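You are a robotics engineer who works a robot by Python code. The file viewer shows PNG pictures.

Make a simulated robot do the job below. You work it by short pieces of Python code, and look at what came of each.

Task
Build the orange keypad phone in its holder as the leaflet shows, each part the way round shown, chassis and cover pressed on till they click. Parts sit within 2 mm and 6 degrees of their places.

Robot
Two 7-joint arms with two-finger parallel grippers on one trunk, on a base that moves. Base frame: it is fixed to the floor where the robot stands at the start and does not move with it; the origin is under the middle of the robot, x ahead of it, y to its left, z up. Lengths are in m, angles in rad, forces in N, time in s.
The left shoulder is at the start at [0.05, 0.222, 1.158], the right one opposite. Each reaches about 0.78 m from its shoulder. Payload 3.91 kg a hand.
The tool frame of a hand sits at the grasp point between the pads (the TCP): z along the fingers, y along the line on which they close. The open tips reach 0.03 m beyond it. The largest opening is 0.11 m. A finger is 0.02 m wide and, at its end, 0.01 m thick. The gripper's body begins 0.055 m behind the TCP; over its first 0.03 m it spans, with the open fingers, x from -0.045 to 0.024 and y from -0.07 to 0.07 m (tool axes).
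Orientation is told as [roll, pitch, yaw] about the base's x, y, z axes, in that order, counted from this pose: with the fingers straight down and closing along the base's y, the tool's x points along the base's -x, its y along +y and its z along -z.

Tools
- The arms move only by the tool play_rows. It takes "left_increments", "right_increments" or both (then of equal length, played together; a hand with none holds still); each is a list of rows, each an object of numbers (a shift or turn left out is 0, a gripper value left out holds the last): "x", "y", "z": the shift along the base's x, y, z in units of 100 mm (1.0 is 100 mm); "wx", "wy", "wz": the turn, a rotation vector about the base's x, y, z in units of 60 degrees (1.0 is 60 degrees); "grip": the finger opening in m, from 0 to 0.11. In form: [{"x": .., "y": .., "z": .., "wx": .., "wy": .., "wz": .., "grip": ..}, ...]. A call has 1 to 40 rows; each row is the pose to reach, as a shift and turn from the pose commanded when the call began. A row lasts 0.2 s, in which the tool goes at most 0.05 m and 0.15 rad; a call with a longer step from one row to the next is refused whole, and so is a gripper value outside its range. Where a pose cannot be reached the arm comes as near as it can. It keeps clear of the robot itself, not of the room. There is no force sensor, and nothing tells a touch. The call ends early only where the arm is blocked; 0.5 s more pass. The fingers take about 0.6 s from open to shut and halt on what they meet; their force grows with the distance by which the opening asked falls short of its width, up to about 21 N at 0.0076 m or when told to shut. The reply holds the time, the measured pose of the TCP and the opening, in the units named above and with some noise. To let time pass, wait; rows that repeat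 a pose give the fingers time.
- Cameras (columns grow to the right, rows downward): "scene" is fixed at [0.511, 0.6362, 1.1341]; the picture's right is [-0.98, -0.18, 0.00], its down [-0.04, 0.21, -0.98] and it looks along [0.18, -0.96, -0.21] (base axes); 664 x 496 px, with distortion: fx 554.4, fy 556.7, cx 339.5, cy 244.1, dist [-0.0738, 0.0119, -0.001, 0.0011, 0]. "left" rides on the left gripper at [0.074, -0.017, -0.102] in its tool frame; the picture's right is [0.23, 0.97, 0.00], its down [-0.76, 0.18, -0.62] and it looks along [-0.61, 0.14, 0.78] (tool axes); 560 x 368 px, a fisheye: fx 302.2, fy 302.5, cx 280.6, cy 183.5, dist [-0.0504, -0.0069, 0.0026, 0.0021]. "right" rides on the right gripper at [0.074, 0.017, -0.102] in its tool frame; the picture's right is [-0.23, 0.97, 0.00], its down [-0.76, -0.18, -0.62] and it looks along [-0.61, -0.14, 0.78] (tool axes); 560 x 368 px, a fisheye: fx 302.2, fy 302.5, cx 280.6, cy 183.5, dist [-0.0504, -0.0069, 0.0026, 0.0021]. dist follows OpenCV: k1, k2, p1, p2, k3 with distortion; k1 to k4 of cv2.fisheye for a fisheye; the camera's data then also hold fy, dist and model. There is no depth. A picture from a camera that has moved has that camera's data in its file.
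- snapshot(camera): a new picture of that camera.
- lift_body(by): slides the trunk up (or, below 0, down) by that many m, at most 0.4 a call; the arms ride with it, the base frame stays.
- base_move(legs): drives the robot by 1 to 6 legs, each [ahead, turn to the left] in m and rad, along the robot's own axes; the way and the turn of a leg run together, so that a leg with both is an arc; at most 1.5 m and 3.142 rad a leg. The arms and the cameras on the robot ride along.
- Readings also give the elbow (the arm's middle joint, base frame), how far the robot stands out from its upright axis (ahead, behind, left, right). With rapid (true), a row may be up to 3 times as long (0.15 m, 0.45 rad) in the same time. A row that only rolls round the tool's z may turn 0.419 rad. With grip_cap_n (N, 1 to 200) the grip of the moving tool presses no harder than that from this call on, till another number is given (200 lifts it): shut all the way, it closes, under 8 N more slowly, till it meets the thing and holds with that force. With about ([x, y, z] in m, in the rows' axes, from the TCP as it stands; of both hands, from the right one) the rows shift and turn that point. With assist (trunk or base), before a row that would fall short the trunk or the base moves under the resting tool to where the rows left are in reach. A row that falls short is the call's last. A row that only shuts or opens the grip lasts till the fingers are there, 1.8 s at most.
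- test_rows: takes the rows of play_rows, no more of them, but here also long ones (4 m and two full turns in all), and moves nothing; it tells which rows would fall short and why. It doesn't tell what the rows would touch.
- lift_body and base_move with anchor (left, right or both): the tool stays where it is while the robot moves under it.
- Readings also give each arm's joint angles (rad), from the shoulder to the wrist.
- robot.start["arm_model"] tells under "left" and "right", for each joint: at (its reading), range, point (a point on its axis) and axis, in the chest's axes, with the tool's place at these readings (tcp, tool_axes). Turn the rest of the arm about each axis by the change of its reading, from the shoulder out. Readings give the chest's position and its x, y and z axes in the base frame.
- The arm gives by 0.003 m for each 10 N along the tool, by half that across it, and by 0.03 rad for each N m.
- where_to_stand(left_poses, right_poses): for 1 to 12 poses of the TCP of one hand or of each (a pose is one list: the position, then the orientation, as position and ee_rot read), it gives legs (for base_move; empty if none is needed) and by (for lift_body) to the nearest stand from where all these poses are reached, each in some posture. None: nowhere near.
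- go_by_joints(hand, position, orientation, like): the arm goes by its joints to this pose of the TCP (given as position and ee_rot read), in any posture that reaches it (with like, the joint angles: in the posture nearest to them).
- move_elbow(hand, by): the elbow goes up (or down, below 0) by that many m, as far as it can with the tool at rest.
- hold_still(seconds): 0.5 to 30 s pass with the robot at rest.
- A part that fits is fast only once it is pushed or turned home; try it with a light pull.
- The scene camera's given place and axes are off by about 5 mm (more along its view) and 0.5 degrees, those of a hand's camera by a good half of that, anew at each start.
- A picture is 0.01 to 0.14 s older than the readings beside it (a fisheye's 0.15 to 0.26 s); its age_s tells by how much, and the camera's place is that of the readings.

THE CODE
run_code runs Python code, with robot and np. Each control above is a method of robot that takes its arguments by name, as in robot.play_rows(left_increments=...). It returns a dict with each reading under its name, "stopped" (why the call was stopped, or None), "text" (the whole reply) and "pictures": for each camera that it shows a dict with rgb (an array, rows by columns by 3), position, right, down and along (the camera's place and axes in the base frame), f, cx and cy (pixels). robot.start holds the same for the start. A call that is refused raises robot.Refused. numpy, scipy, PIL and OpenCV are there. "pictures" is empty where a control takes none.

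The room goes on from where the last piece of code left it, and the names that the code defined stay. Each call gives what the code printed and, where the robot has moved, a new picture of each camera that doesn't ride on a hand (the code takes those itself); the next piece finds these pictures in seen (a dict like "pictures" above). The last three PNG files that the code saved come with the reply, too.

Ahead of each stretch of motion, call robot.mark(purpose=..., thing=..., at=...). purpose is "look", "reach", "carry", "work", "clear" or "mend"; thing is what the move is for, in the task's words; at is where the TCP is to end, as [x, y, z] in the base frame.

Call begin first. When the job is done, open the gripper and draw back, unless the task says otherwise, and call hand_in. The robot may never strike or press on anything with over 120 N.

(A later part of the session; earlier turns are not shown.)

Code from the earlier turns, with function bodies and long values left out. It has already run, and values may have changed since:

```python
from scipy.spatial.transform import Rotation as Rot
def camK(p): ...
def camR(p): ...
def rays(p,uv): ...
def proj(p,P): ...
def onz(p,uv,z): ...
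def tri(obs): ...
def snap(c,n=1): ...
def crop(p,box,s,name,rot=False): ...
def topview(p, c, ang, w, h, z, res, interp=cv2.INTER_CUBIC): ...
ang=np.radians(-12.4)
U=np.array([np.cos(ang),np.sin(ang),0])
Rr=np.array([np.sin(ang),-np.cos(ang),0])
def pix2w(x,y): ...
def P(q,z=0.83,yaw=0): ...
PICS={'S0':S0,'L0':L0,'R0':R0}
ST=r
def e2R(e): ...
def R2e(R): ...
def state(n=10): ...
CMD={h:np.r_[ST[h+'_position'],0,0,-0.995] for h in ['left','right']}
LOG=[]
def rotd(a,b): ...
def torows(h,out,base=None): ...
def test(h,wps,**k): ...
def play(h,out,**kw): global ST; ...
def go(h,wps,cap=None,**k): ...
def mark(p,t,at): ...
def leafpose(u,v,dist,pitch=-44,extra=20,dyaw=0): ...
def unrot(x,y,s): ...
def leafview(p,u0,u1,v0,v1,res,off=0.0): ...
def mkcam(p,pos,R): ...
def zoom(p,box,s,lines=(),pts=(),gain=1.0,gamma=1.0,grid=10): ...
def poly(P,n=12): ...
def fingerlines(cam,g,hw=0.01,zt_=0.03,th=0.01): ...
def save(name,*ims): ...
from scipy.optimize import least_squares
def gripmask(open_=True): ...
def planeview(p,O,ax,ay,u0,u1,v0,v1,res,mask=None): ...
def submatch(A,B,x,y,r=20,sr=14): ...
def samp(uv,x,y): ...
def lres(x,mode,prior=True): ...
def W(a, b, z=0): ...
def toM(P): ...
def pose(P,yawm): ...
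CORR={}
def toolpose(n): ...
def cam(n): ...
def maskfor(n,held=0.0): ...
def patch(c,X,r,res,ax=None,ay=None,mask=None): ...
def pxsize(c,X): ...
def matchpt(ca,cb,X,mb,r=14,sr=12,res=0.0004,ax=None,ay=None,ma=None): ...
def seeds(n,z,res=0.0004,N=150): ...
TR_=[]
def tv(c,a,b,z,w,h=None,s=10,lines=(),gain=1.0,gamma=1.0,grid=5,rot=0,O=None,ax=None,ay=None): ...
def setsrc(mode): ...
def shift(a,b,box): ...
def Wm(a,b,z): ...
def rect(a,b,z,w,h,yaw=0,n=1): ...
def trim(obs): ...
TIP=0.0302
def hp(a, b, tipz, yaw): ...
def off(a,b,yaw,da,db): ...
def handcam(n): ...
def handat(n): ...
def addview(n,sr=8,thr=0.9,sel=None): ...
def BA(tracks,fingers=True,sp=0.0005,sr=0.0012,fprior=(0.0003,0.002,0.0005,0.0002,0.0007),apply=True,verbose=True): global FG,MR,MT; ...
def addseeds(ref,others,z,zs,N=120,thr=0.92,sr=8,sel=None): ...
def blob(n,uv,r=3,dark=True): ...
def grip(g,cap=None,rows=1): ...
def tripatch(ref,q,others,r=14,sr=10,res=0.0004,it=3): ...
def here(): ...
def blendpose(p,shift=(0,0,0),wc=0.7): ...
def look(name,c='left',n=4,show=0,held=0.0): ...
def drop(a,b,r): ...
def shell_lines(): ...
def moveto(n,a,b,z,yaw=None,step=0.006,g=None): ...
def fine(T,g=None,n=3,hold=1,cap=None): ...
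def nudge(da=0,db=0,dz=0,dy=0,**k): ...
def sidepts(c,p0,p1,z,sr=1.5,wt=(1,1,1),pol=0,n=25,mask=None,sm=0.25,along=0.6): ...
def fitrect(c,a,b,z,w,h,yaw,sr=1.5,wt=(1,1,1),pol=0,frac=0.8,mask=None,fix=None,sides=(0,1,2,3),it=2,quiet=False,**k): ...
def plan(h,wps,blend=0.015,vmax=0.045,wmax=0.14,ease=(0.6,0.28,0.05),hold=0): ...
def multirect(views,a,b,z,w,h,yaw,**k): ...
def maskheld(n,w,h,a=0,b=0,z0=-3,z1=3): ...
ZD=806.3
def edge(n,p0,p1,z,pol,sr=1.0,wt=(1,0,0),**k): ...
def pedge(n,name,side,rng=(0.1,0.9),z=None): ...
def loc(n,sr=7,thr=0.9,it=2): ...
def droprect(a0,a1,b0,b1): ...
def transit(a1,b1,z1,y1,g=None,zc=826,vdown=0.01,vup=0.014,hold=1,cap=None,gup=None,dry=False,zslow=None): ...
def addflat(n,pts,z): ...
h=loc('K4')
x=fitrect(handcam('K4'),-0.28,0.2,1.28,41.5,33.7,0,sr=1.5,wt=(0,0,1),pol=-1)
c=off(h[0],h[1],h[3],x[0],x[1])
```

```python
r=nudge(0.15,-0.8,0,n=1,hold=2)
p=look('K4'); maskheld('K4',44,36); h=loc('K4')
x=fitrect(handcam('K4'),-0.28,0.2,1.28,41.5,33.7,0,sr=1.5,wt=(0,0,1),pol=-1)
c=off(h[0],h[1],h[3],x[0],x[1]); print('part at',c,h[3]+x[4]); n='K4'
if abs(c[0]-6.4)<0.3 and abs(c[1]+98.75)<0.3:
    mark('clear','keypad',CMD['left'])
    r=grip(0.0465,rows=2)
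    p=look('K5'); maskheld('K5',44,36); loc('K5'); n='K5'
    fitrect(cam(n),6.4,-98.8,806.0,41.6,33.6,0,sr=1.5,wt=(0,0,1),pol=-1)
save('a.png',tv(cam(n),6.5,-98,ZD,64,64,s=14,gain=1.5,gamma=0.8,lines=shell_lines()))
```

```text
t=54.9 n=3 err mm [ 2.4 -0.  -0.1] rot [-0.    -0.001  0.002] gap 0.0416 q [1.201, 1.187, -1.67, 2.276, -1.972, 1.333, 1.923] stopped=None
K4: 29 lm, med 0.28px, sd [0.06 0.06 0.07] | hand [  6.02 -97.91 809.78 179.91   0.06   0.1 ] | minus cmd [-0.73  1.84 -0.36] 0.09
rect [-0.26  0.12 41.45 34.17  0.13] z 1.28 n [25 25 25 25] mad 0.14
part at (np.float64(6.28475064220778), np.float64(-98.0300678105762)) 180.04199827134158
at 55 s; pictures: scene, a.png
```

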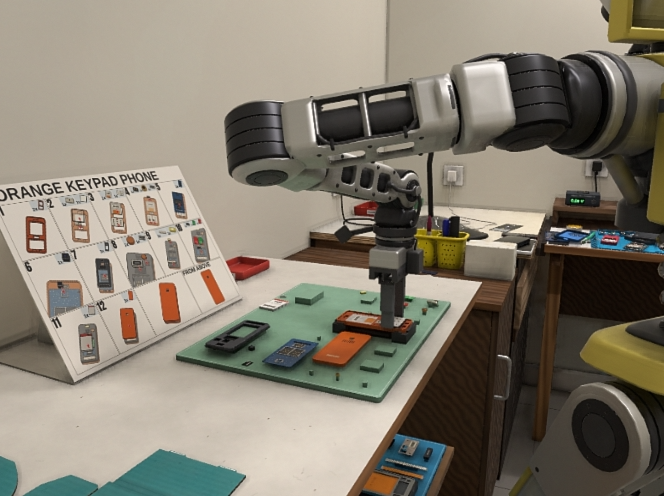

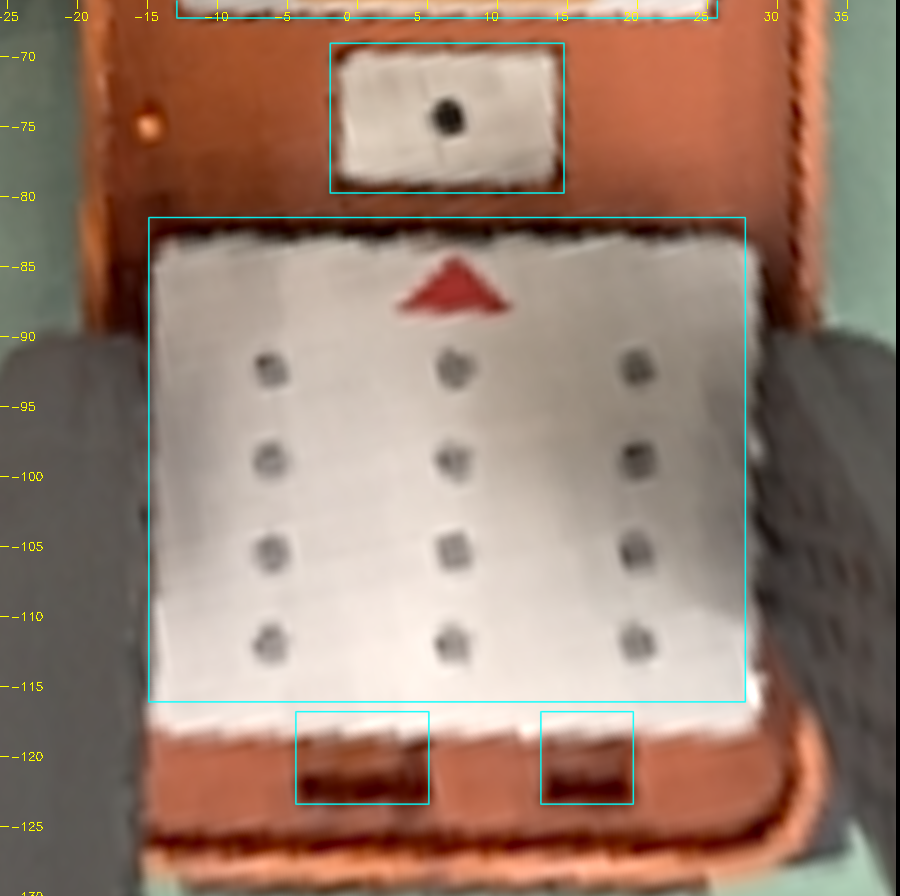

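```python
r=nudge(0.0,-0.3,0.5,n=1,hold=2)
p=look('K4'); maskheld('K4',44,36); h=loc('K4')
x=fitrect(handcam('K4'),-0.28,0.2,1.28,41.5,33.7,0,sr=1.5,wt=(0,0,1),pol=-1)
c=off(h[0],h[1],h[3],x[0],x[1]); print('part at',c,h[3]+x[4]); n='K4'
print(ST['text'])
```

```text
t=55.6 n=3 err mm [-0.7  0.6 -0.8] rot [0.001 0.002 0.002] gap 0.0416 q [1.201, 1.185, -1.67, 2.281, -1.972, 1.333, 1.927] stopped=None
K4: 33 lm, med 0.31px, sd [0.06 0.06 0.07] | hand [  5.71 -99.34 809.85 179.85   0.1   -0.04] | minus cmd [-1.04  0.71 -0.79] 0.03
rect [-0.27  0.12 41.46 34.19  0.16] z 1.28 n [25 25 25 25] mad 0.13
part at (np.float64(5.983717033177238), np.float64(-99.45783961890727)) 180.00747108839323
t: 55.6
left_position: [0.5801, -0.2345, 0.84]
left_ee_rot: [-0.001, -0.002, 2.924]
left_finger_gap: 0.0416
left_joint angles: [1.201, 1.185, -1.67, 2.281, -1.972, 1.333, 1.927]
left_elbow: [0.7173, 0.0101, 1.1045]
right_position: [0.149, -0.514, 1.13]
right_ee_rot: [0.0, -0.001, -0.993]
right_finger_gap: 0.11
right_joint angles: [-0.103, 2.157, 0.517, 2.196, -0.883, 1.506, -2.353]
right_elbow: [-0.13, -0.4412, 1.3272]
left joints allow a turn about the tool's z of: [5.061, -1.047]
trunk travel left (down, up): [-0.399, 0.084]
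robot x, y, heading: [0.2142, -0.1116, -0.995]
stands out: [0.363, 0.293, 0.552, 0.539]
chest position: [0.2123, -0.1168, 1.1546]
chest axes: [[0.5456, -0.8381, 0.0], [0.8381, 0.5456, 0.0], [0.0, 0.0, 1.0]]
at 56 s; pictures: scene
```

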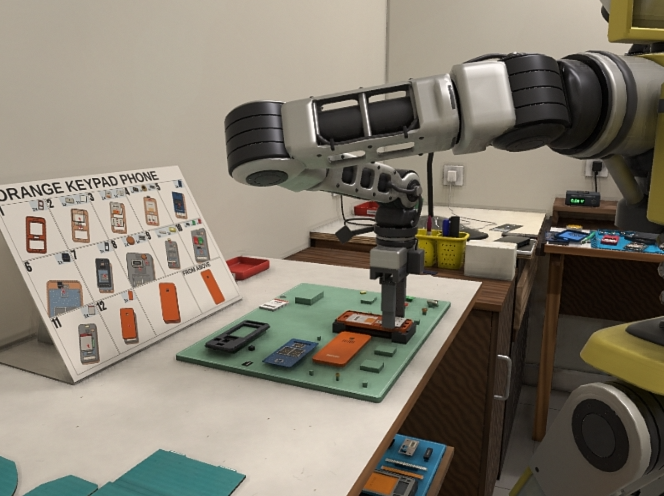

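```python
def keycheck():
    p=look('K4'); maskheld('K4',44,36); h=loc('K4')
    x=fitrect(handcam('K4'),-0.28,0.2,1.28,41.5,33.7,0,sr=1.5,wt=(0,0,1),pol=-1,quiet=True)
    c=off(h[0],h[1],h[3],x[0],x[1]); print('part at',np.round(c,2),h[3]+x[4]); return c
r=nudge(0.5,0.6,-0.2,n=1,hold=2); c=keycheck(); n='K4'
if abs(c[0]-6.4)<0.33 and abs(c[1]+98.75)<0.33:
    mark('clear','keypad',CMD['left'])
    r=grip(0.0465,rows=2)
    p=look('K5'); maskheld('K5',44,36); loc('K5'); n='K5'
    fitrect(cam(n),6.4,-98.8,806.0,41.6,33.6,0,sr=1.5,wt=(0,0,1),pol=-1)
save('a.png',tv(cam(n),6.5,-98,ZD,64,64,s=12,gain=1.5,gamma=0.8,lines=shell_lines()))
```

```text
t=56.3 n=3 err mm [-1.1  1.1 -0.5] rot [0.001 0.002 0.004] gap 0.0416 q [1.201, 1.185, -1.67, 2.279, -1.972, 1.333, 1.927] stopped=None
K4: 31 lm, med 0.29px, sd [0.06 0.06 0.07] | hand [  6.4  -99.66 809.94 179.86   0.1   -0.04] | minus cmd [-0.85 -0.21 -0.5 ] 0.04
part at [  6.68 -99.81] 179.94721374162225
at 56 s; pictures: scene, a.png
```

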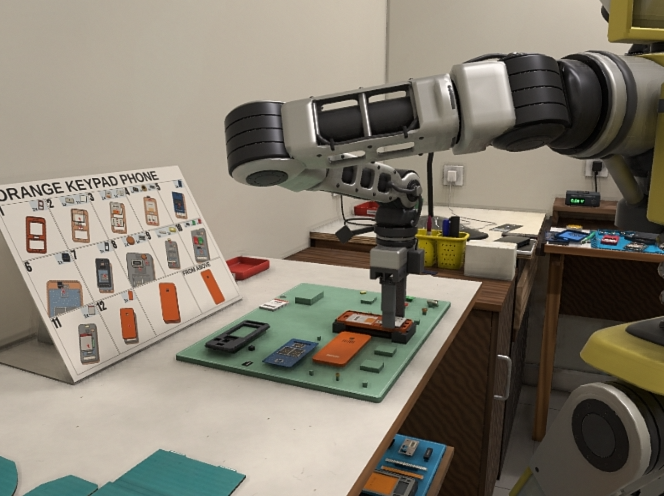

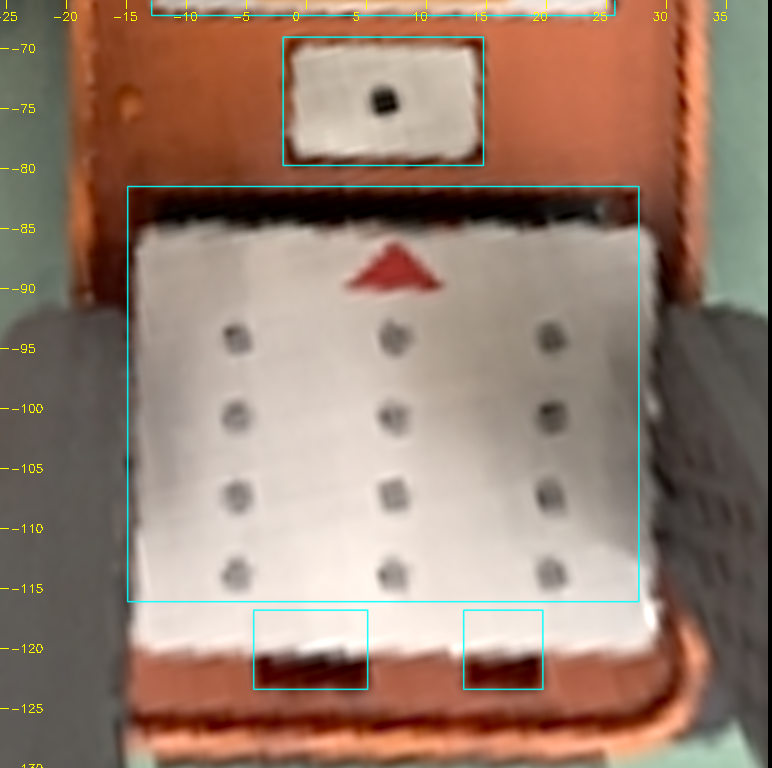

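```python
ST=robot.hold_still(seconds=1.0); print(ST['t'],np.round((np.array(ST['left_position'])-CMD['left'][:3])*1000,1),ST['left_joint angles'],ST['chest position'])
c=keycheck()
for l in LOG[-12:]: print(l['r']['t'],l['r']['chest position'],(toM(l['cmd'][:3])*1000).round(2),(toM(l['r']['left_position'])*1000).round(2),l['r']['left_joint angles'])
```

```text
57.3 [-1.   1.2 -0.5] [1.201, 1.185, -1.67, 2.279, -1.972, 1.333, 1.927] [0.2123, -0.1168, 1.1546]
K4: 31 lm, med 0.29px, sd [0.06 0.06 0.07] | hand [  6.33 -99.61 809.94 179.87   0.1   -0.04] | minus cmd [-0.92 -0.16 -0.5 ] 0.05
part at [  6.61 -99.73] 180.04444265634197
42.1 [0.2122, -0.1165, 1.1586] [  5.6 -44.1 841. ] [  5.71 -43.18 840.4 ] [1.253, 1.222, -1.682, 2.112, -1.883, 1.281, 0.147]
43.0 [0.2122, -0.1165, 1.1586] [  5.75 -44.11 838.37] [  5.47 -43.03 837.9 ] [1.248, 1.22, -1.684, 2.108, -1.888, 1.276, 0.147]
43.5 [0.2122, -0.1166, 1.1586] [  6.25 -44.06 838.17] [  5.01 -42.82 837.5 ] [1.248, 1.216, -1.684, 2.107, -1.888, 1.278, 0.147]
44.1 [0.2122, -0.1166, 1.1586] [  6.25 -44.06 838.17] [  5.09 -42.7  837.6 ] [1.25, 1.216, -1.684, 2.107, -1.888, 1.278, 0.147]
46.6 [0.2121, -0.116, 1.1587] [-26.5 141.3 819.1] [-26.7  141.47 818.7 ] [1.271, 1.138, -1.655, 1.37, -1.628, 1.199, -1.136]
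47.2 [0.2121, -0.1159, 1.1587] [-26.5 141.3 818.5] [-26.   141.52 819.3 ] [1.267, 1.136, -1.655, 1.37, -1.628, 1.197, -1.136]
48.4 [0.2121, -0.116, 1.1587] [-26.5 141.3 818.5] [-26.   141.52 819.3 ] [1.267, 1.136, -1.655, 1.37, -1.628, 1.196, -1.136]
53.3 [0.2123, -0.1168, 1.1546] [  6.1 -98.7 843.2] [  5.42 -98.23 841.9 ] [1.206, 1.192, -1.669, 2.281, -1.965, 1.335, 1.92]
54.2 [0.2123, -0.1166, 1.1546] [  6.6  -98.95 840.34] [  6.15 -97.35 840.2 ] [1.203, 1.189, -1.67, 2.276, -1.969, 1.332, 1.92]
54.9 [0.2123, -0.1166, 1.1546] [  6.75 -99.75 840.34] [  6.27 -97.43 840.2 ] [1.201, 1.187, -1.67, 2.276, -1.972, 1.333, 1.923]
55.6 [0.2123, -0.1168, 1.1546] [   6.75 -100.05  840.84] [   6.31 -100.9   840.  ] [1.201, 1.185, -1.67, 2.281, -1.972, 1.333, 1.927]
56.3 [0.2123, -0.1168, 1.1546] [  7.25 -99.45 840.64] [   6.39 -100.78  840.1 ] [1.201, 1.185, -1.67, 2.279, -1.972, 1.333, 1.927]
at 57 s; pictures: scene
```

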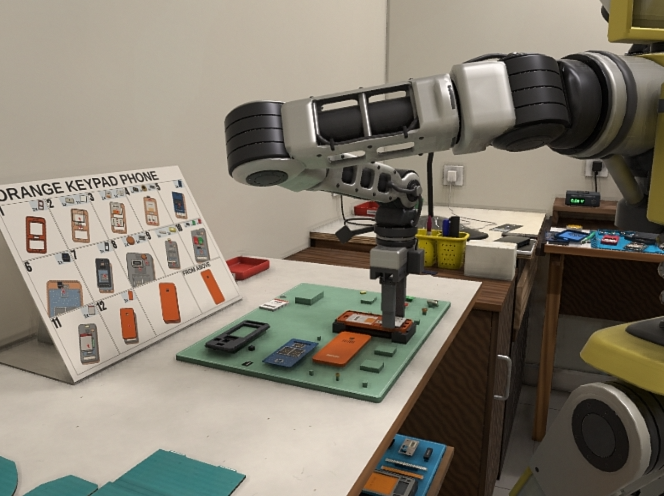

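```python
r=nudge(-0.15,1.0,0.0,n=2,hold=1); c=keycheck(); n='K4'
if abs(c[0]-6.4)<0.36 and abs(c[1]+98.75)<0.36:
    mark('clear','keypad',CMD['left'])
    r=grip(0.0465,rows=2)
    p=look('K5'); maskheld('K5',44,36); loc('K5'); n='K5'
    fitrect(cam(n),6.4,-98.8,806.0,41.6,33.6,0,sr=1.5,wt=(0,0,1),pol=-1)
save('a.png',tv(cam(n),6.5,-98,ZD,64,64,s=12,gain=1.5,gamma=0.8,lines=shell_lines()))
```

```text
t=58.0 n=3 err mm [-0.6  0.2 -0.7] rot [0.001 0.002 0.004] gap 0.0416 q [1.201, 1.185, -1.669, 2.276, -1.969, 1.332, 1.922] stopped=None
K4: 31 lm, med 0.27px, sd [0.06 0.06 0.07] | hand [  6.66 -98.85 809.74 179.86   0.09  -0.07] | minus cmd [-0.44 -0.4  -0.7 ] 0.04
part at [  6.95 -98.97] 180.00895042456528
at 58 s; pictures: scene, a.png
```

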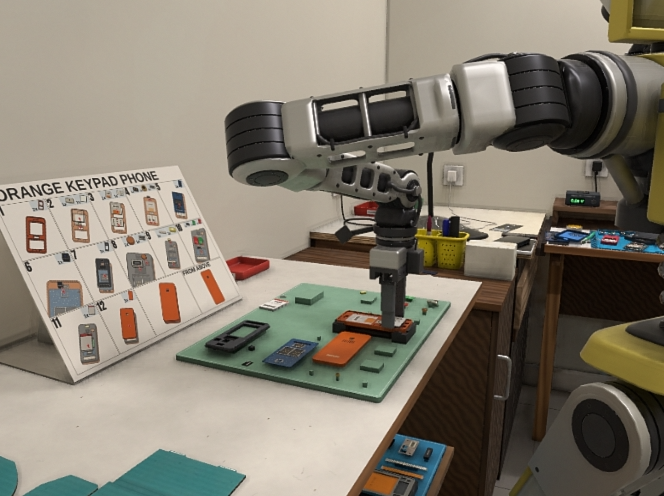

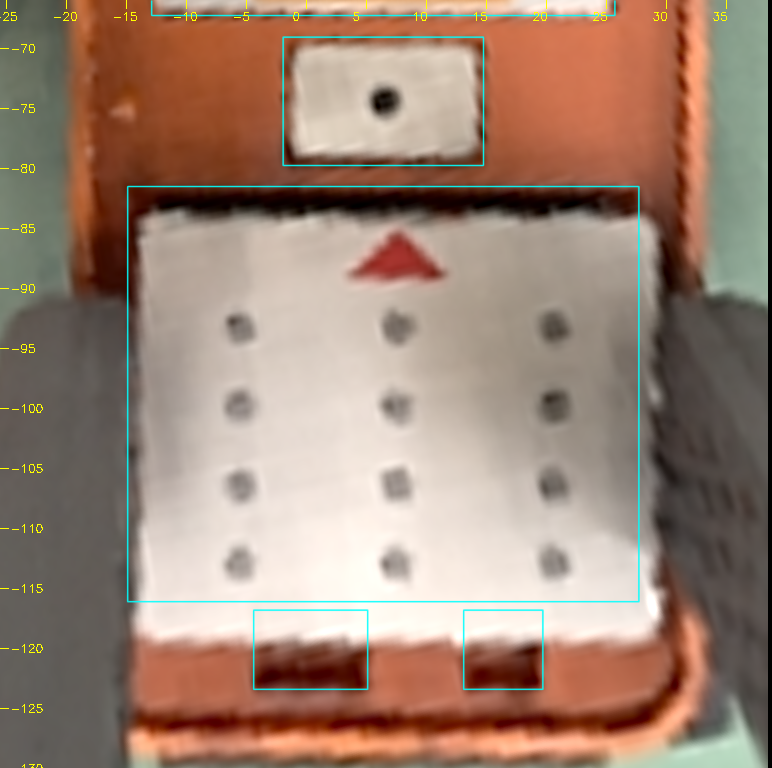

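```python
r=nudge(-0.65,0.1,0.1,n=2,hold=1); c=keycheck(); n='K4'
if abs(c[0]-6.4)<0.4 and abs(c[1]+98.75)<0.4:
    mark('clear','keypad',CMD['left'])
    r=grip(0.0465,rows=2)
    p=look('K5'); maskheld('K5',44,36); loc('K5'); n='K5'
    fitrect(cam(n),6.4,-98.8,806.0,41.6,33.6,0,sr=1.5,wt=(0,0,1),pol=-1)
save('a.png',tv(cam(n),6.5,-98,ZD,64,64,s=12,gain=1.5,gamma=0.8,lines=shell_lines()))
```

```text
t=58.7 n=3 err mm [-0.5 -0.4 -0.9] rot [-0.001  0.002  0.004] gap 0.0416 q [1.201, 1.187, -1.669, 2.274, -1.969, 1.33, 1.92] stopped=None
K4: 32 lm, med 0.30px, sd [0.06 0.06 0.07] | hand [  6.6  -98.52 809.74 179.86   0.12  -0.05] | minus cmd [ 0.15 -0.17 -0.8 ] 0.04
part at [  6.88 -98.63] 180.0086326384712
at 59 s; pictures: scene, a.png
```

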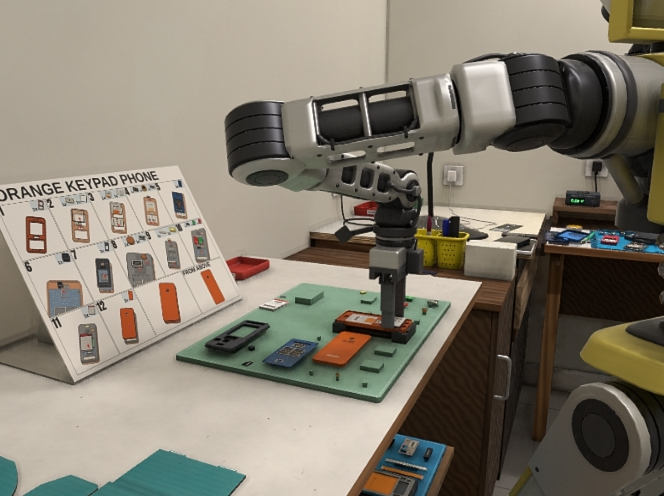

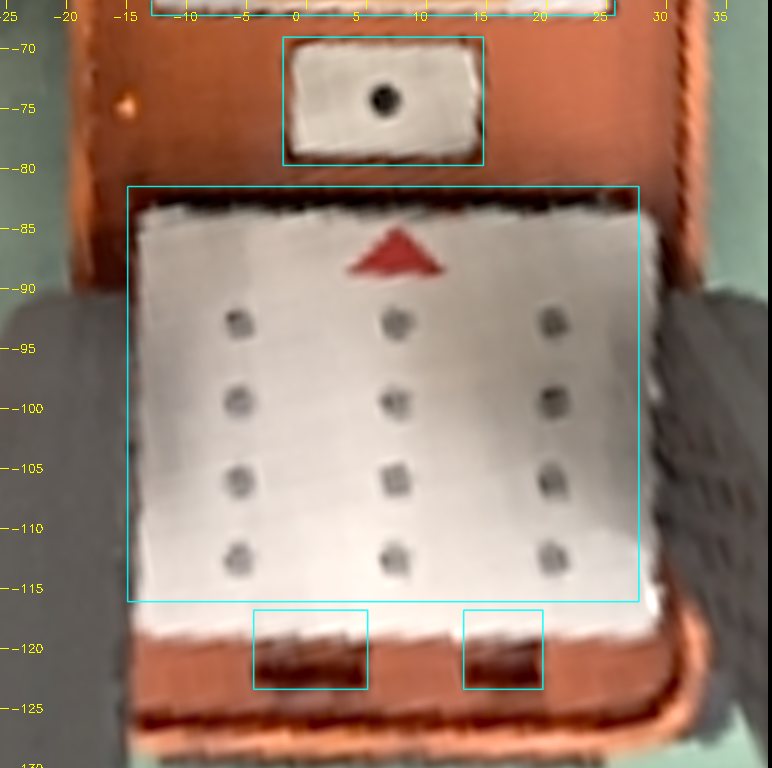

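```python
r=nudge(-0.5,-0.1,0.0,n=1,hold=2); c=keycheck(); n='K4'
if abs(c[0]-6.4)<0.42 and abs(c[1]+98.75)<0.42:
    mark('clear','keypad',CMD['left'])
    r=grip(0.0465,rows=2)
    p=look('K5'); maskheld('K5',44,36); loc('K5'); n='K5'
    fitrect(cam(n),6.4,-98.8,806.0,41.6,33.6,0,sr=1.5,wt=(0,0,1),pol=-1)
save('a.png',tv(cam(n),6.5,-98,ZD,64,64,s=12,gain=1.5,gamma=0.8,lines=shell_lines()))
```

```text
t=59.4 n=3 err mm [1.  0.6 0.2] rot [ 0.001 -0.     0.004] gap 0.0416 q [1.225, 1.189, -1.703, 2.274, -1.97, 1.318, 1.923] stopped=None
K4: 29 lm, med 0.28px, sd [0.06 0.06 0.07] | hand [  5.42 -97.62 809.93 179.89   0.1    0.04] | minus cmd [-0.53  0.83 -0.61] 0.07
part at [  5.69 -97.74] 180.0310167295926
at 59 s; pictures: scene, a.png
```

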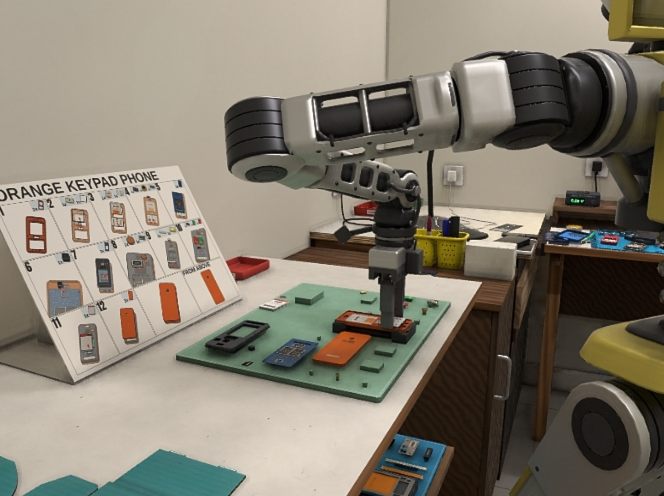

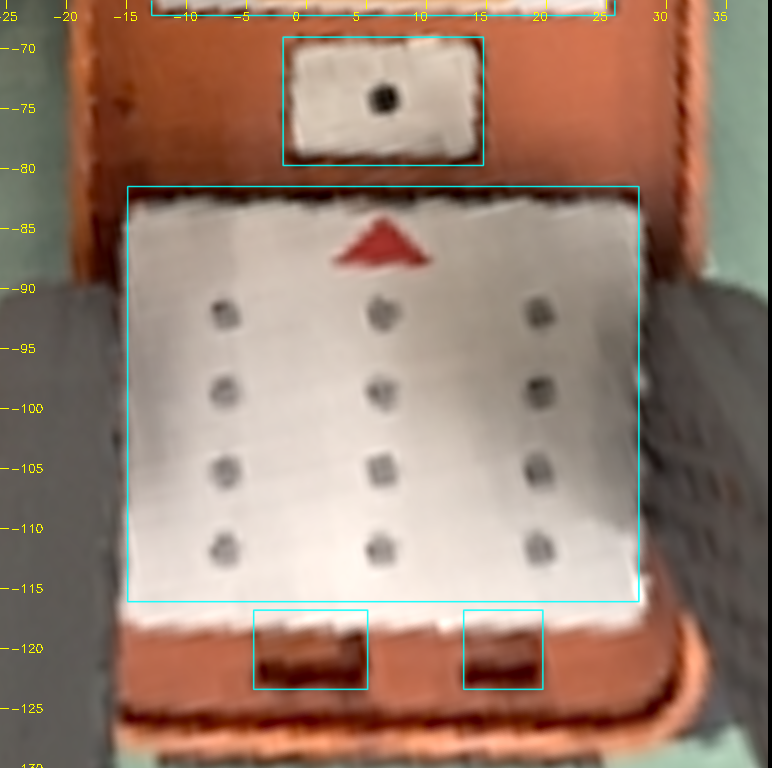

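```python
r=nudge(0.9,-1.0,0.2,n=2,hold=1); c=keycheck(); n='K4'
if abs(c[0]-6.4)<0.45 and abs(c[1]+98.75)<0.45:
    mark('clear','keypad',CMD['left'])
    r=grip(0.0465,rows=2)
    p=look('K5'); maskheld('K5',44,36); loc('K5'); n='K5'
    fitrect(cam(n),6.4,-98.8,806.0,41.6,33.6,0,sr=1.5,wt=(0,0,1),pol=-1)
save('a.png',tv(cam(n),6.5,-98,ZD,64,64,s=12,gain=1.5,gamma=0.8,lines=shell_lines()))
```

```text
t=60.1 n=3 err mm [ 0.9  0.5 -0.1] rot [0.001 0.002 0.002] gap 0.0416 q [1.225, 1.185, -1.703, 2.276, -1.972, 1.318, 1.927] stopped=None
K4: 31 lm, med 0.31px, sd [0.06 0.05 0.07] | hand [  5.81 -98.81 809.84 179.85   0.09  -0.02] | minus cmd [-1.04  0.64 -0.9 ] 0.03
part at [  6.08 -98.91] 179.99826535829672
t=60.9 n=2 err mm [ 0.8  0.4 -0.1] rot [0.001 0.002 0.002] gap 0.0464 q [1.225, 1.185, -1.703, 2.276, -1.972, 1.318, 1.927] stopped=None
K5: 30 lm, med 0.53px, sd [0.07 0.08 0.07] | hand [  5.83 -98.77 809.89 179.82   0.09  -0.04] | minus cmd [-1.02  0.68 -0.85] 0.0
rect [  5.77 -99.06  40.95  33.37   1.4 ] z 806.0 n [25 25 25 25] mad 0.15
at 61 s; pictures: scene, a.png
```

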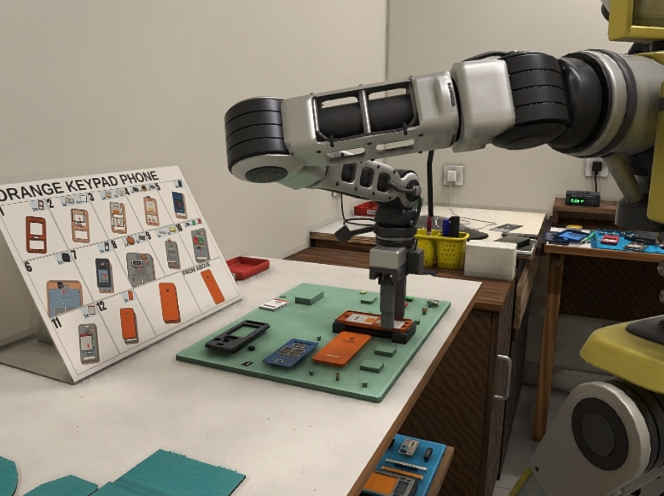

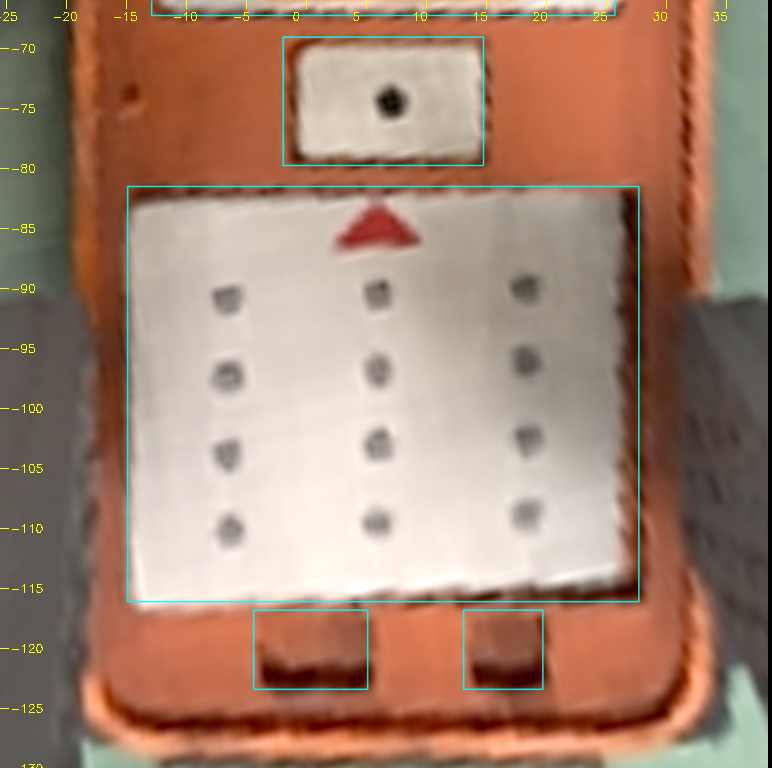

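```python
mark('mend','keypad',CMD['left'])
r=nudge(0,0,-0.6,n=1,hold=2,g=0.037,cap=4)
p=look('K6'); maskheld('K6',44,36); loc('K6'); n='K6'
fitrect(cam(n),6.4,-98.8,806.0,41.6,33.6,0,sr=1.5,wt=(0,0,1),pol=-1,sides=(0,2))
save('a.png',tv(cam(n),6.5,-98,ZD,64,64,s=12,gain=1.5,gamma=0.8,lines=shell_lines()))
```

```text
t=62.9 n=3 err mm [0.7 0.3 0.4] rot [ 0.001 -0.     0.002] gap 0.0366 q [1.223, 1.183, -1.702, 2.276, -1.974, 1.319, 1.929] stopped=None
K6: 29 lm, med 0.50px, sd [0.07 0.08 0.07] | hand [  5.93 -98.82 809.76 179.83   0.07   0.03] | minus cmd [-0.92  0.63 -0.38] 0.01
rect [  6.41 -99.01  41.6   33.41   2.46] z 806.0 n [25  0 25  0] mad 0.14
at 63 s; pictures: scene, a.png
```

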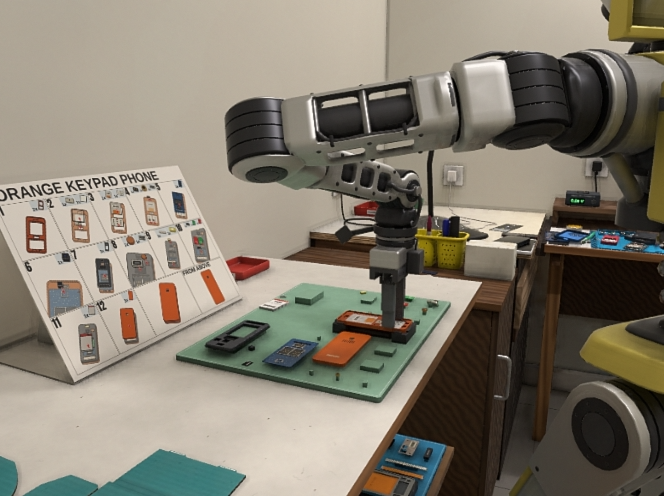

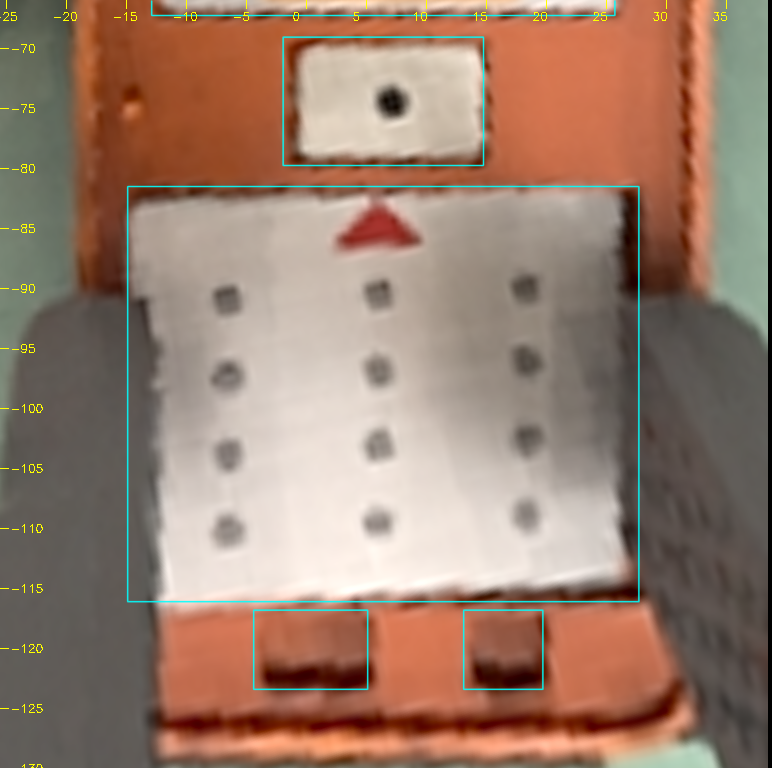

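```python
a,b,z,y=here()
out=np.array([np.r_[hp(a,b,z+0.4,y),0.029],np.r_[hp(a,b,z+0.4,y),0.025],np.r_[hp(a,b,z,y),0.025],np.r_[hp(a,b,z-1.2,y),0.025],np.r_[hp(a+0.5,b,z-1.8,y),0.021],np.r_[hp(a+0.5,b,z-1.8,y),0.020],np.r_[hp(a+0.5,b,z-1.8,y),0.020]])
r=play('left',out,grip_cap_n=8)
p=look('K7'); maskheld('K7',44,36); loc('K7'); n='K7'
fitrect(cam(n),6.4,-98.8,806.0,41.6,33.6,0,sr=1.5,wt=(0,0,1),pol=-1,sides=(0,2))
save('a.png',tv(cam(n),6.5,-98,ZD,64,64,s=12,gain=1.5,gamma=0.8,lines=shell_lines()))
```

```text
t=64.9 n=7 err mm [0.  1.2 0.4] rot [ 0.001 -0.     0.004] gap 0.0208 q [1.218, 1.178, -1.703, 2.269, -1.979, 1.318, 1.93] stopped=None
K7: 29 lm, med 0.48px, sd [0.07 0.08 0.07] | hand [  6.64 -98.64 807.48 179.85   0.03   0.04] | minus cmd [-0.71  0.81 -0.86] 0.03
rect [  6.4  -98.2   41.6   32.91  -0.03] z 806.0 n [15  0 25  0] mad 0.07
at 65 s; pictures: scene, a.png
```

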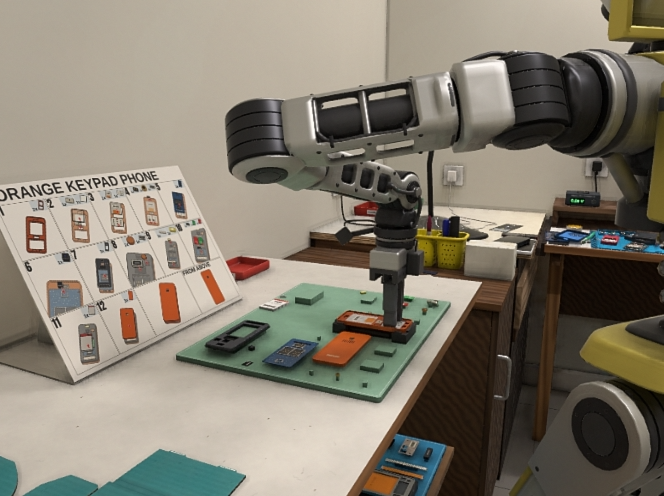

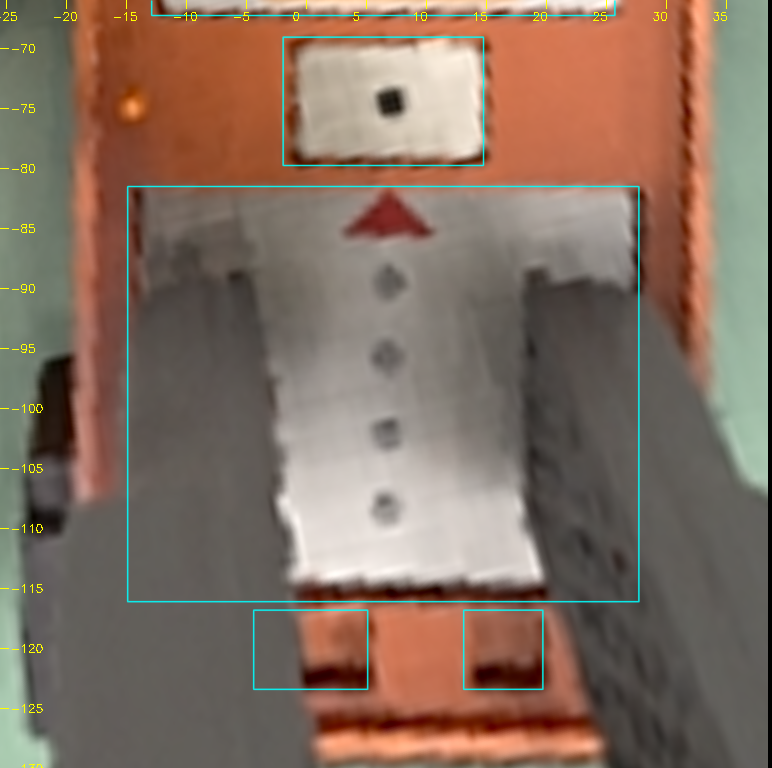

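```python
import io,contextlib
for t in TR_:
    q=toM(t['X'])*1000
    if t.get('leaf'): continue
    if -21<q[0]<34 and -128<q[1]<-5 and q[2]>799: t['shell']=True
    elif -30<q[0]<43 and -137<q[1]<3: t['gone']=True
droprect(-18,31,-119,-80)
SC=Wm(6.4,-66.4,0); SH={}; SHL=np.zeros(3)
def shellT(s):
    R=Rot.from_euler('z',s[2]).as_matrix(); return R,SC+s[0]*Rr+s[1]*U-R@SC   # world = R X + t
def camS(n):
    c=cam(n); R,t=shellT(SH.get(n,np.zeros(3))); return mkcam(c,R.T@(c['position']-t),R.T@camR(c))
def handS(n):
    h=handat(n).copy(); s=SH.get(n,np.zeros(3)); R,t=shellT(s); h[:3]=toM(R.T@(Wm(*h[:3])-t))*1000; h[3]-=np.degrees(s[2]); return h.round(2)
def S2M(a,b,yaw=0,s=None):
    s=SHL if s is None else s; R,t=shellT(s); q=toM(R@Wm(a,b,0)+t)*1000; return q[0],q[1],yaw+np.degrees(s[2])
def loc(n,sr=7,thr=0.9,it=2,ssig=0.0004):
    global SHL
    s0=SHL.copy(); x=np.r_[CORR.get(n,np.zeros(6)),s0]
    for i in range(it):
        for t in TR_:
            if t['ref']!=n: t['obs'].pop(n,None)
        with contextlib.redirect_stdout(io.StringIO()): addview(n,sr=sr if i==0 else 6,thr=thr,sel=lambda t:t['ref']!=n)
        T_=[t for t in TR_ if n in t['obs'] and t['ref']!=n]
        if not T_: print(n,'no landmarks'); SH[n]=s0; return handat(n)
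        X=np.array([t['X'] for t in T_]); uv=np.array([t['obs'][n] for t in T_]); sh=np.array([bool(t.get('shell')) for t in T_])
        wt=np.array([1.0 if (len(t['obs'])>3 or t.get('single')) else 0.6 for t in T_])[:,None]
        def err(x):
            CORR[n]=x[:6]; R,t=shellT(x[6:]); Y=np.where(sh[:,None],X@R.T+t,X); return proj(cam(n),Y)-uv
        def pri(x): return np.r_[x[:3]/0.0006,x[3:5]/0.0015,x[5]/0.003,(x[6:]-s0)/[ssig,ssig,ssig/0.06]]
        def res(x):
            e=err(x)/0.22*wt; r=np.linalg.norm(e,axis=1,keepdims=True)+1e-9; return np.r_[(e*np.sqrt(3*np.log1p(r**2/3))/r).ravel(),pri(x)]
        def res0(x):
            e=err(x)/0.4; r=np.linalg.norm(e,axis=1,keepdims=True)+1e-9; return np.r_[(e/np.sqrt(1+r)).ravel(),pri(x)*0.6]
        s=least_squares(res0,x,x_scale=1e-3); s=least_squares(res,s.x,x_scale=1e-3); x=s.x; e=np.linalg.norm(err(x),axis=1)
    SH[n]=x[6:].copy()
    if sh.sum()>=3: SHL=x[6:].copy()
    h=handat(n); c=np.r_[toM(PICS[n]['cmd'][:3])*1000-[0,0,TIP*1000],np.degrees(PICS[n]['cmd'][5]-ang)]
    print(f'{n}: {len(T_)} lm ({sh.sum()} shell), med {np.median(e):.2f}px | hand {h} | minus cmd {np.round(h[:3]-c[:3],2)} {round((h[3]-c[3]+180)%360-180,2)} | shell {np.round(x[6:8]*1000,2)} {np.degrees(x[8]):.2f}')
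    return h
def addflat(n,pts,z,shell=True):
    c=camS(n) if shell else cam(n)
    for a,b in pts: X=Wm(a,b,z); TR_.append(dict(ref=n,obs={n:proj(c,X)[0]},X=X,single=True,shell=shell))
for n in['K4','K5','K7']: loc(n)
save('a.png',*[tv(cam(n),190,-125,790,60,50,s=8,grid=10,gain=1.2) for n in['N6','K7','L1']])
save('b.png',*[tv(cam(n),98,160,789,40,40,s=10,grid=10,gain=1.2) for n in['N1','L1','L0']])
save('c.png',*[tv(cam(n),-178,-80,795,30,30,s=12,grid=10,gain=1.2) for n in['N2','N5','N6','K7']])
```

```text
K4: 31 lm (7 shell), med 0.26px | hand [  5.91 -98.75 809.87 179.83   0.05  -0.03] | minus cmd [-0.94  0.7  -0.87] 0.01 | shell [0.16 0.16] -0.05
K5: 30 lm (7 shell), med 0.29px | hand [  5.98 -98.73 809.91 179.8    0.04  -0.03] | minus cmd [-0.87  0.72 -0.83] -0.02 | shell [0.84 0.23] 0.13
K7: 30 lm (6 shell), med 0.34px | hand [  6.78 -98.62 807.5  179.84  -0.03   0.06] | minus cmd [-0.57  0.83 -0.84] 0.02 | shell [0.83 0.24] 0.13
at 65 s; pictures: a.png, b.png, c.png
```

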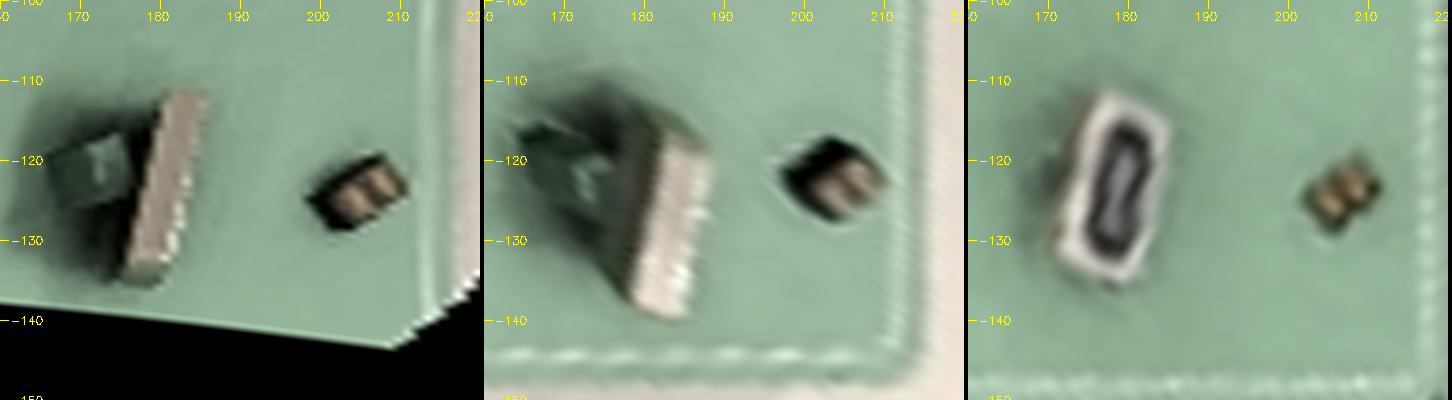

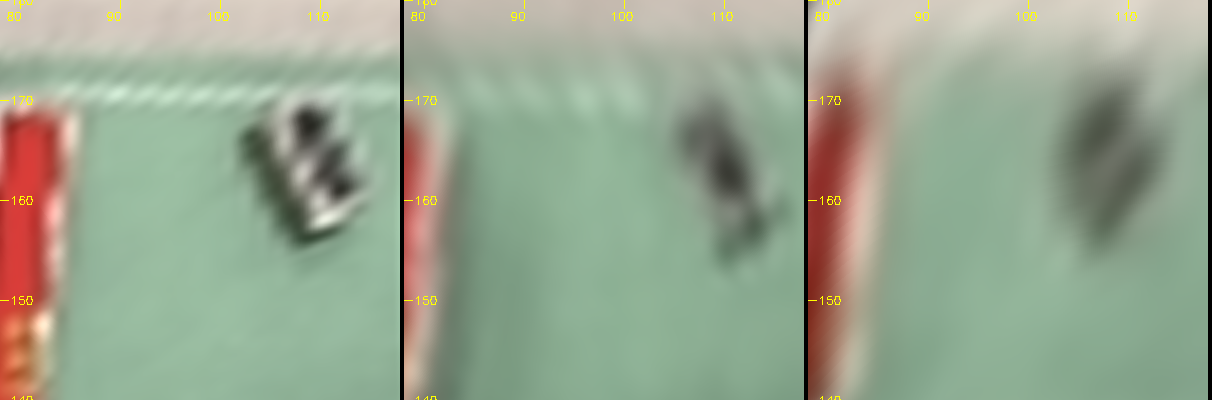

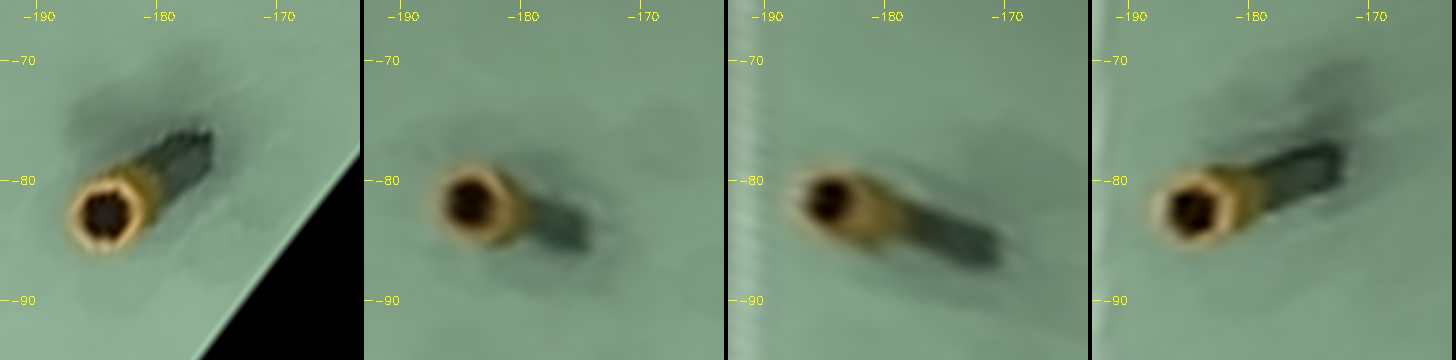

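```python
print(tripatch('N1',(109.5,163.5,789),['L1'],r=20))
a,b=off(109.5,163.3,115,0,3.5)
transit(a,b,798,115,g=0.021,zc=828,dry=True)
mark('reach','earpiece',hp(a,b,788.5,115))
r=transit(a,b,798,115,g=0.021,zc=828,vdown=0.008)
p=look('E1',show=2.5); h=loc('E1')
save('a.png',tv(cam('E1'),109.5,163,789,36,s=18,gain=1.2),tv(cam('N1'),109.5,163,789,36,s=18,gain=1.2))
```

```text
None
14 rows: every row is in reach
t=68.2 n=16 err mm [ 1.8 -0.2  0.5] rot [ 0.002  0.001 -0.002] gap 0.0208 q [1.307, 0.693, -1.583, 0.904, -1.618, 1.306, -0.141] stopped=None
E1: 4 lm (0 shell), med 0.75px | hand [105.62 162.37 798.2  114.72   0.03  -0.08] | minus cmd [-0.71  0.55  0.2 ] -0.28 | shell [0.83 0.24] 0.13
at 68 s; pictures: scene, E1.png, a.png
```

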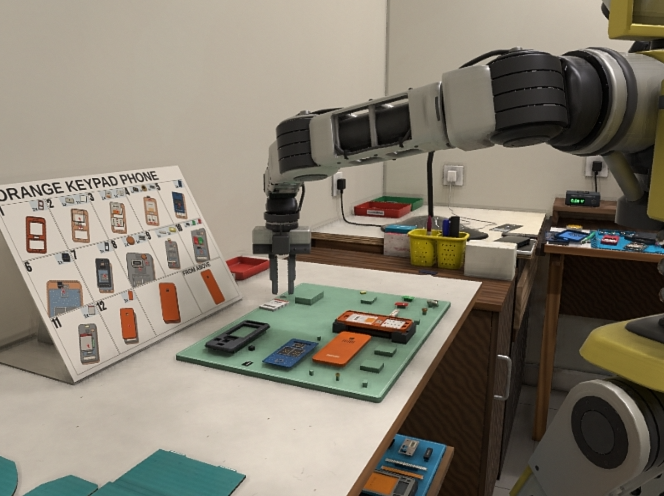

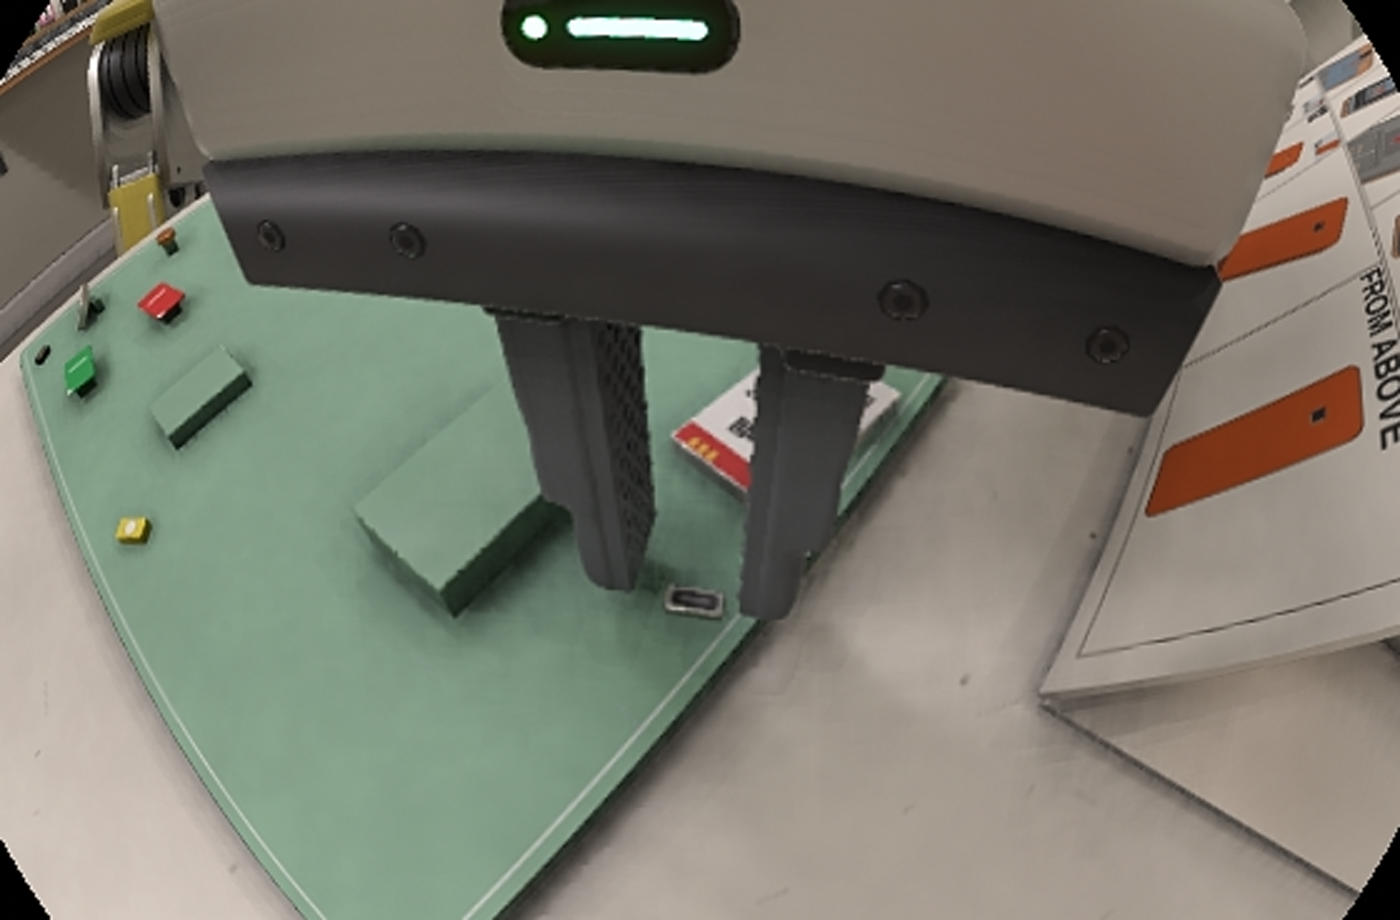

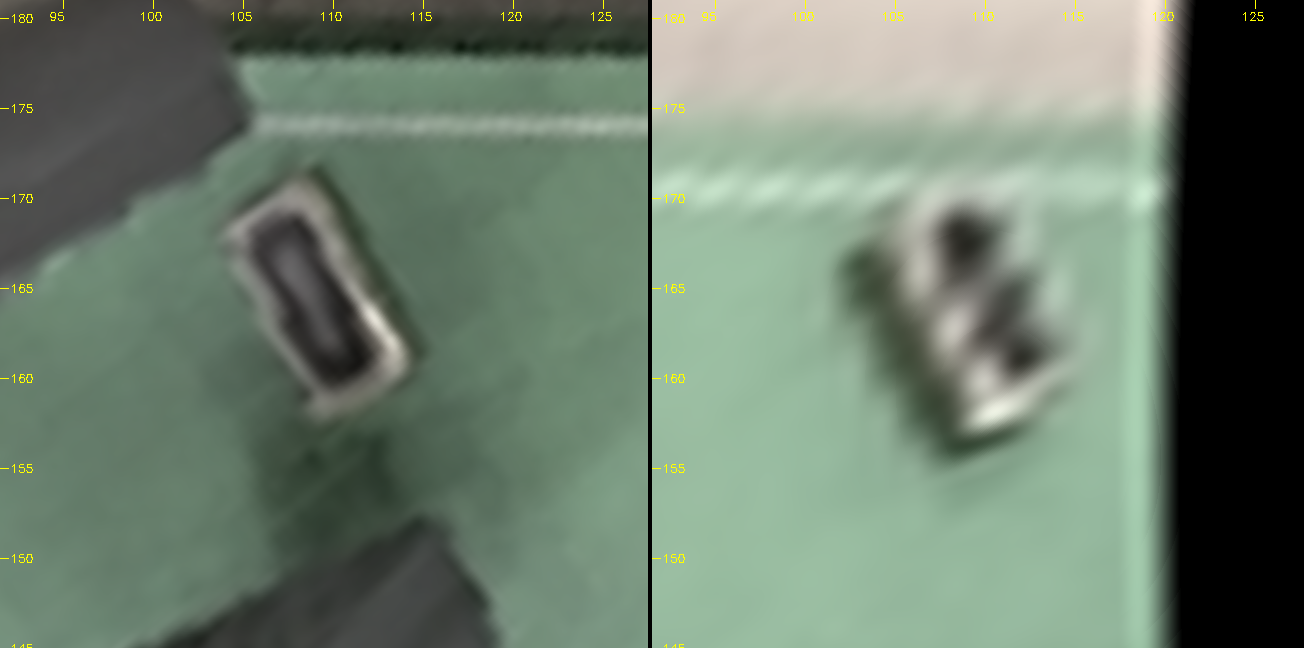

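```python
x=fitrect(cam('E1'),109,164.6,789.1,12.4,5.6,120,sr=1.0,wt=(1,-0.6,1),pol=-1,frac=0.7,along=0.3)
a,b=off(x[0],x[1],x[4],0.28,3.6)
T=moveto('E1',a,b,788.7,x[4])
r=go('left',[(T,0.0175,0.005)],hold=1)
p=look('E2'); h=loc('E2')
fitrect(handcam('E2'),0,-3.6,789.1-h[2],12.4,5.6,0,sr=1.2,wt=(1,-0.6,1),pol=-1,frac=0.7,along=0.3)
save('a.png',tv(handcam('E2'),0,0,789.1-h[2],36,s=18,gain=1.4))
```

```text
rect [108.99 164.28  12.4    6.08 119.83] z 789.1 n [25 25 24 25] mad 0.12
t=69.5 n=6 err mm [-0.4 -0.8  0.2] rot [ 0.     0.003 -0.001] gap 0.018 q [1.288, 0.679, -1.583, 0.878, -1.62, 1.288, -0.059] stopped=None
E2: 4 lm (0 shell), med 0.58px | hand [106.06 162.3  788.17 119.86   0.06  -0.03] | minus cmd [-0.37  0.11 -0.33] -0.25 | shell [0.83 0.24] 0.13
rect [ 0.02 -3.58 12.62  6.04 -1.25] z 0.9300000000000637 n [25 25 22 25] mad 0.08
at 70 s; pictures: scene, a.png
```

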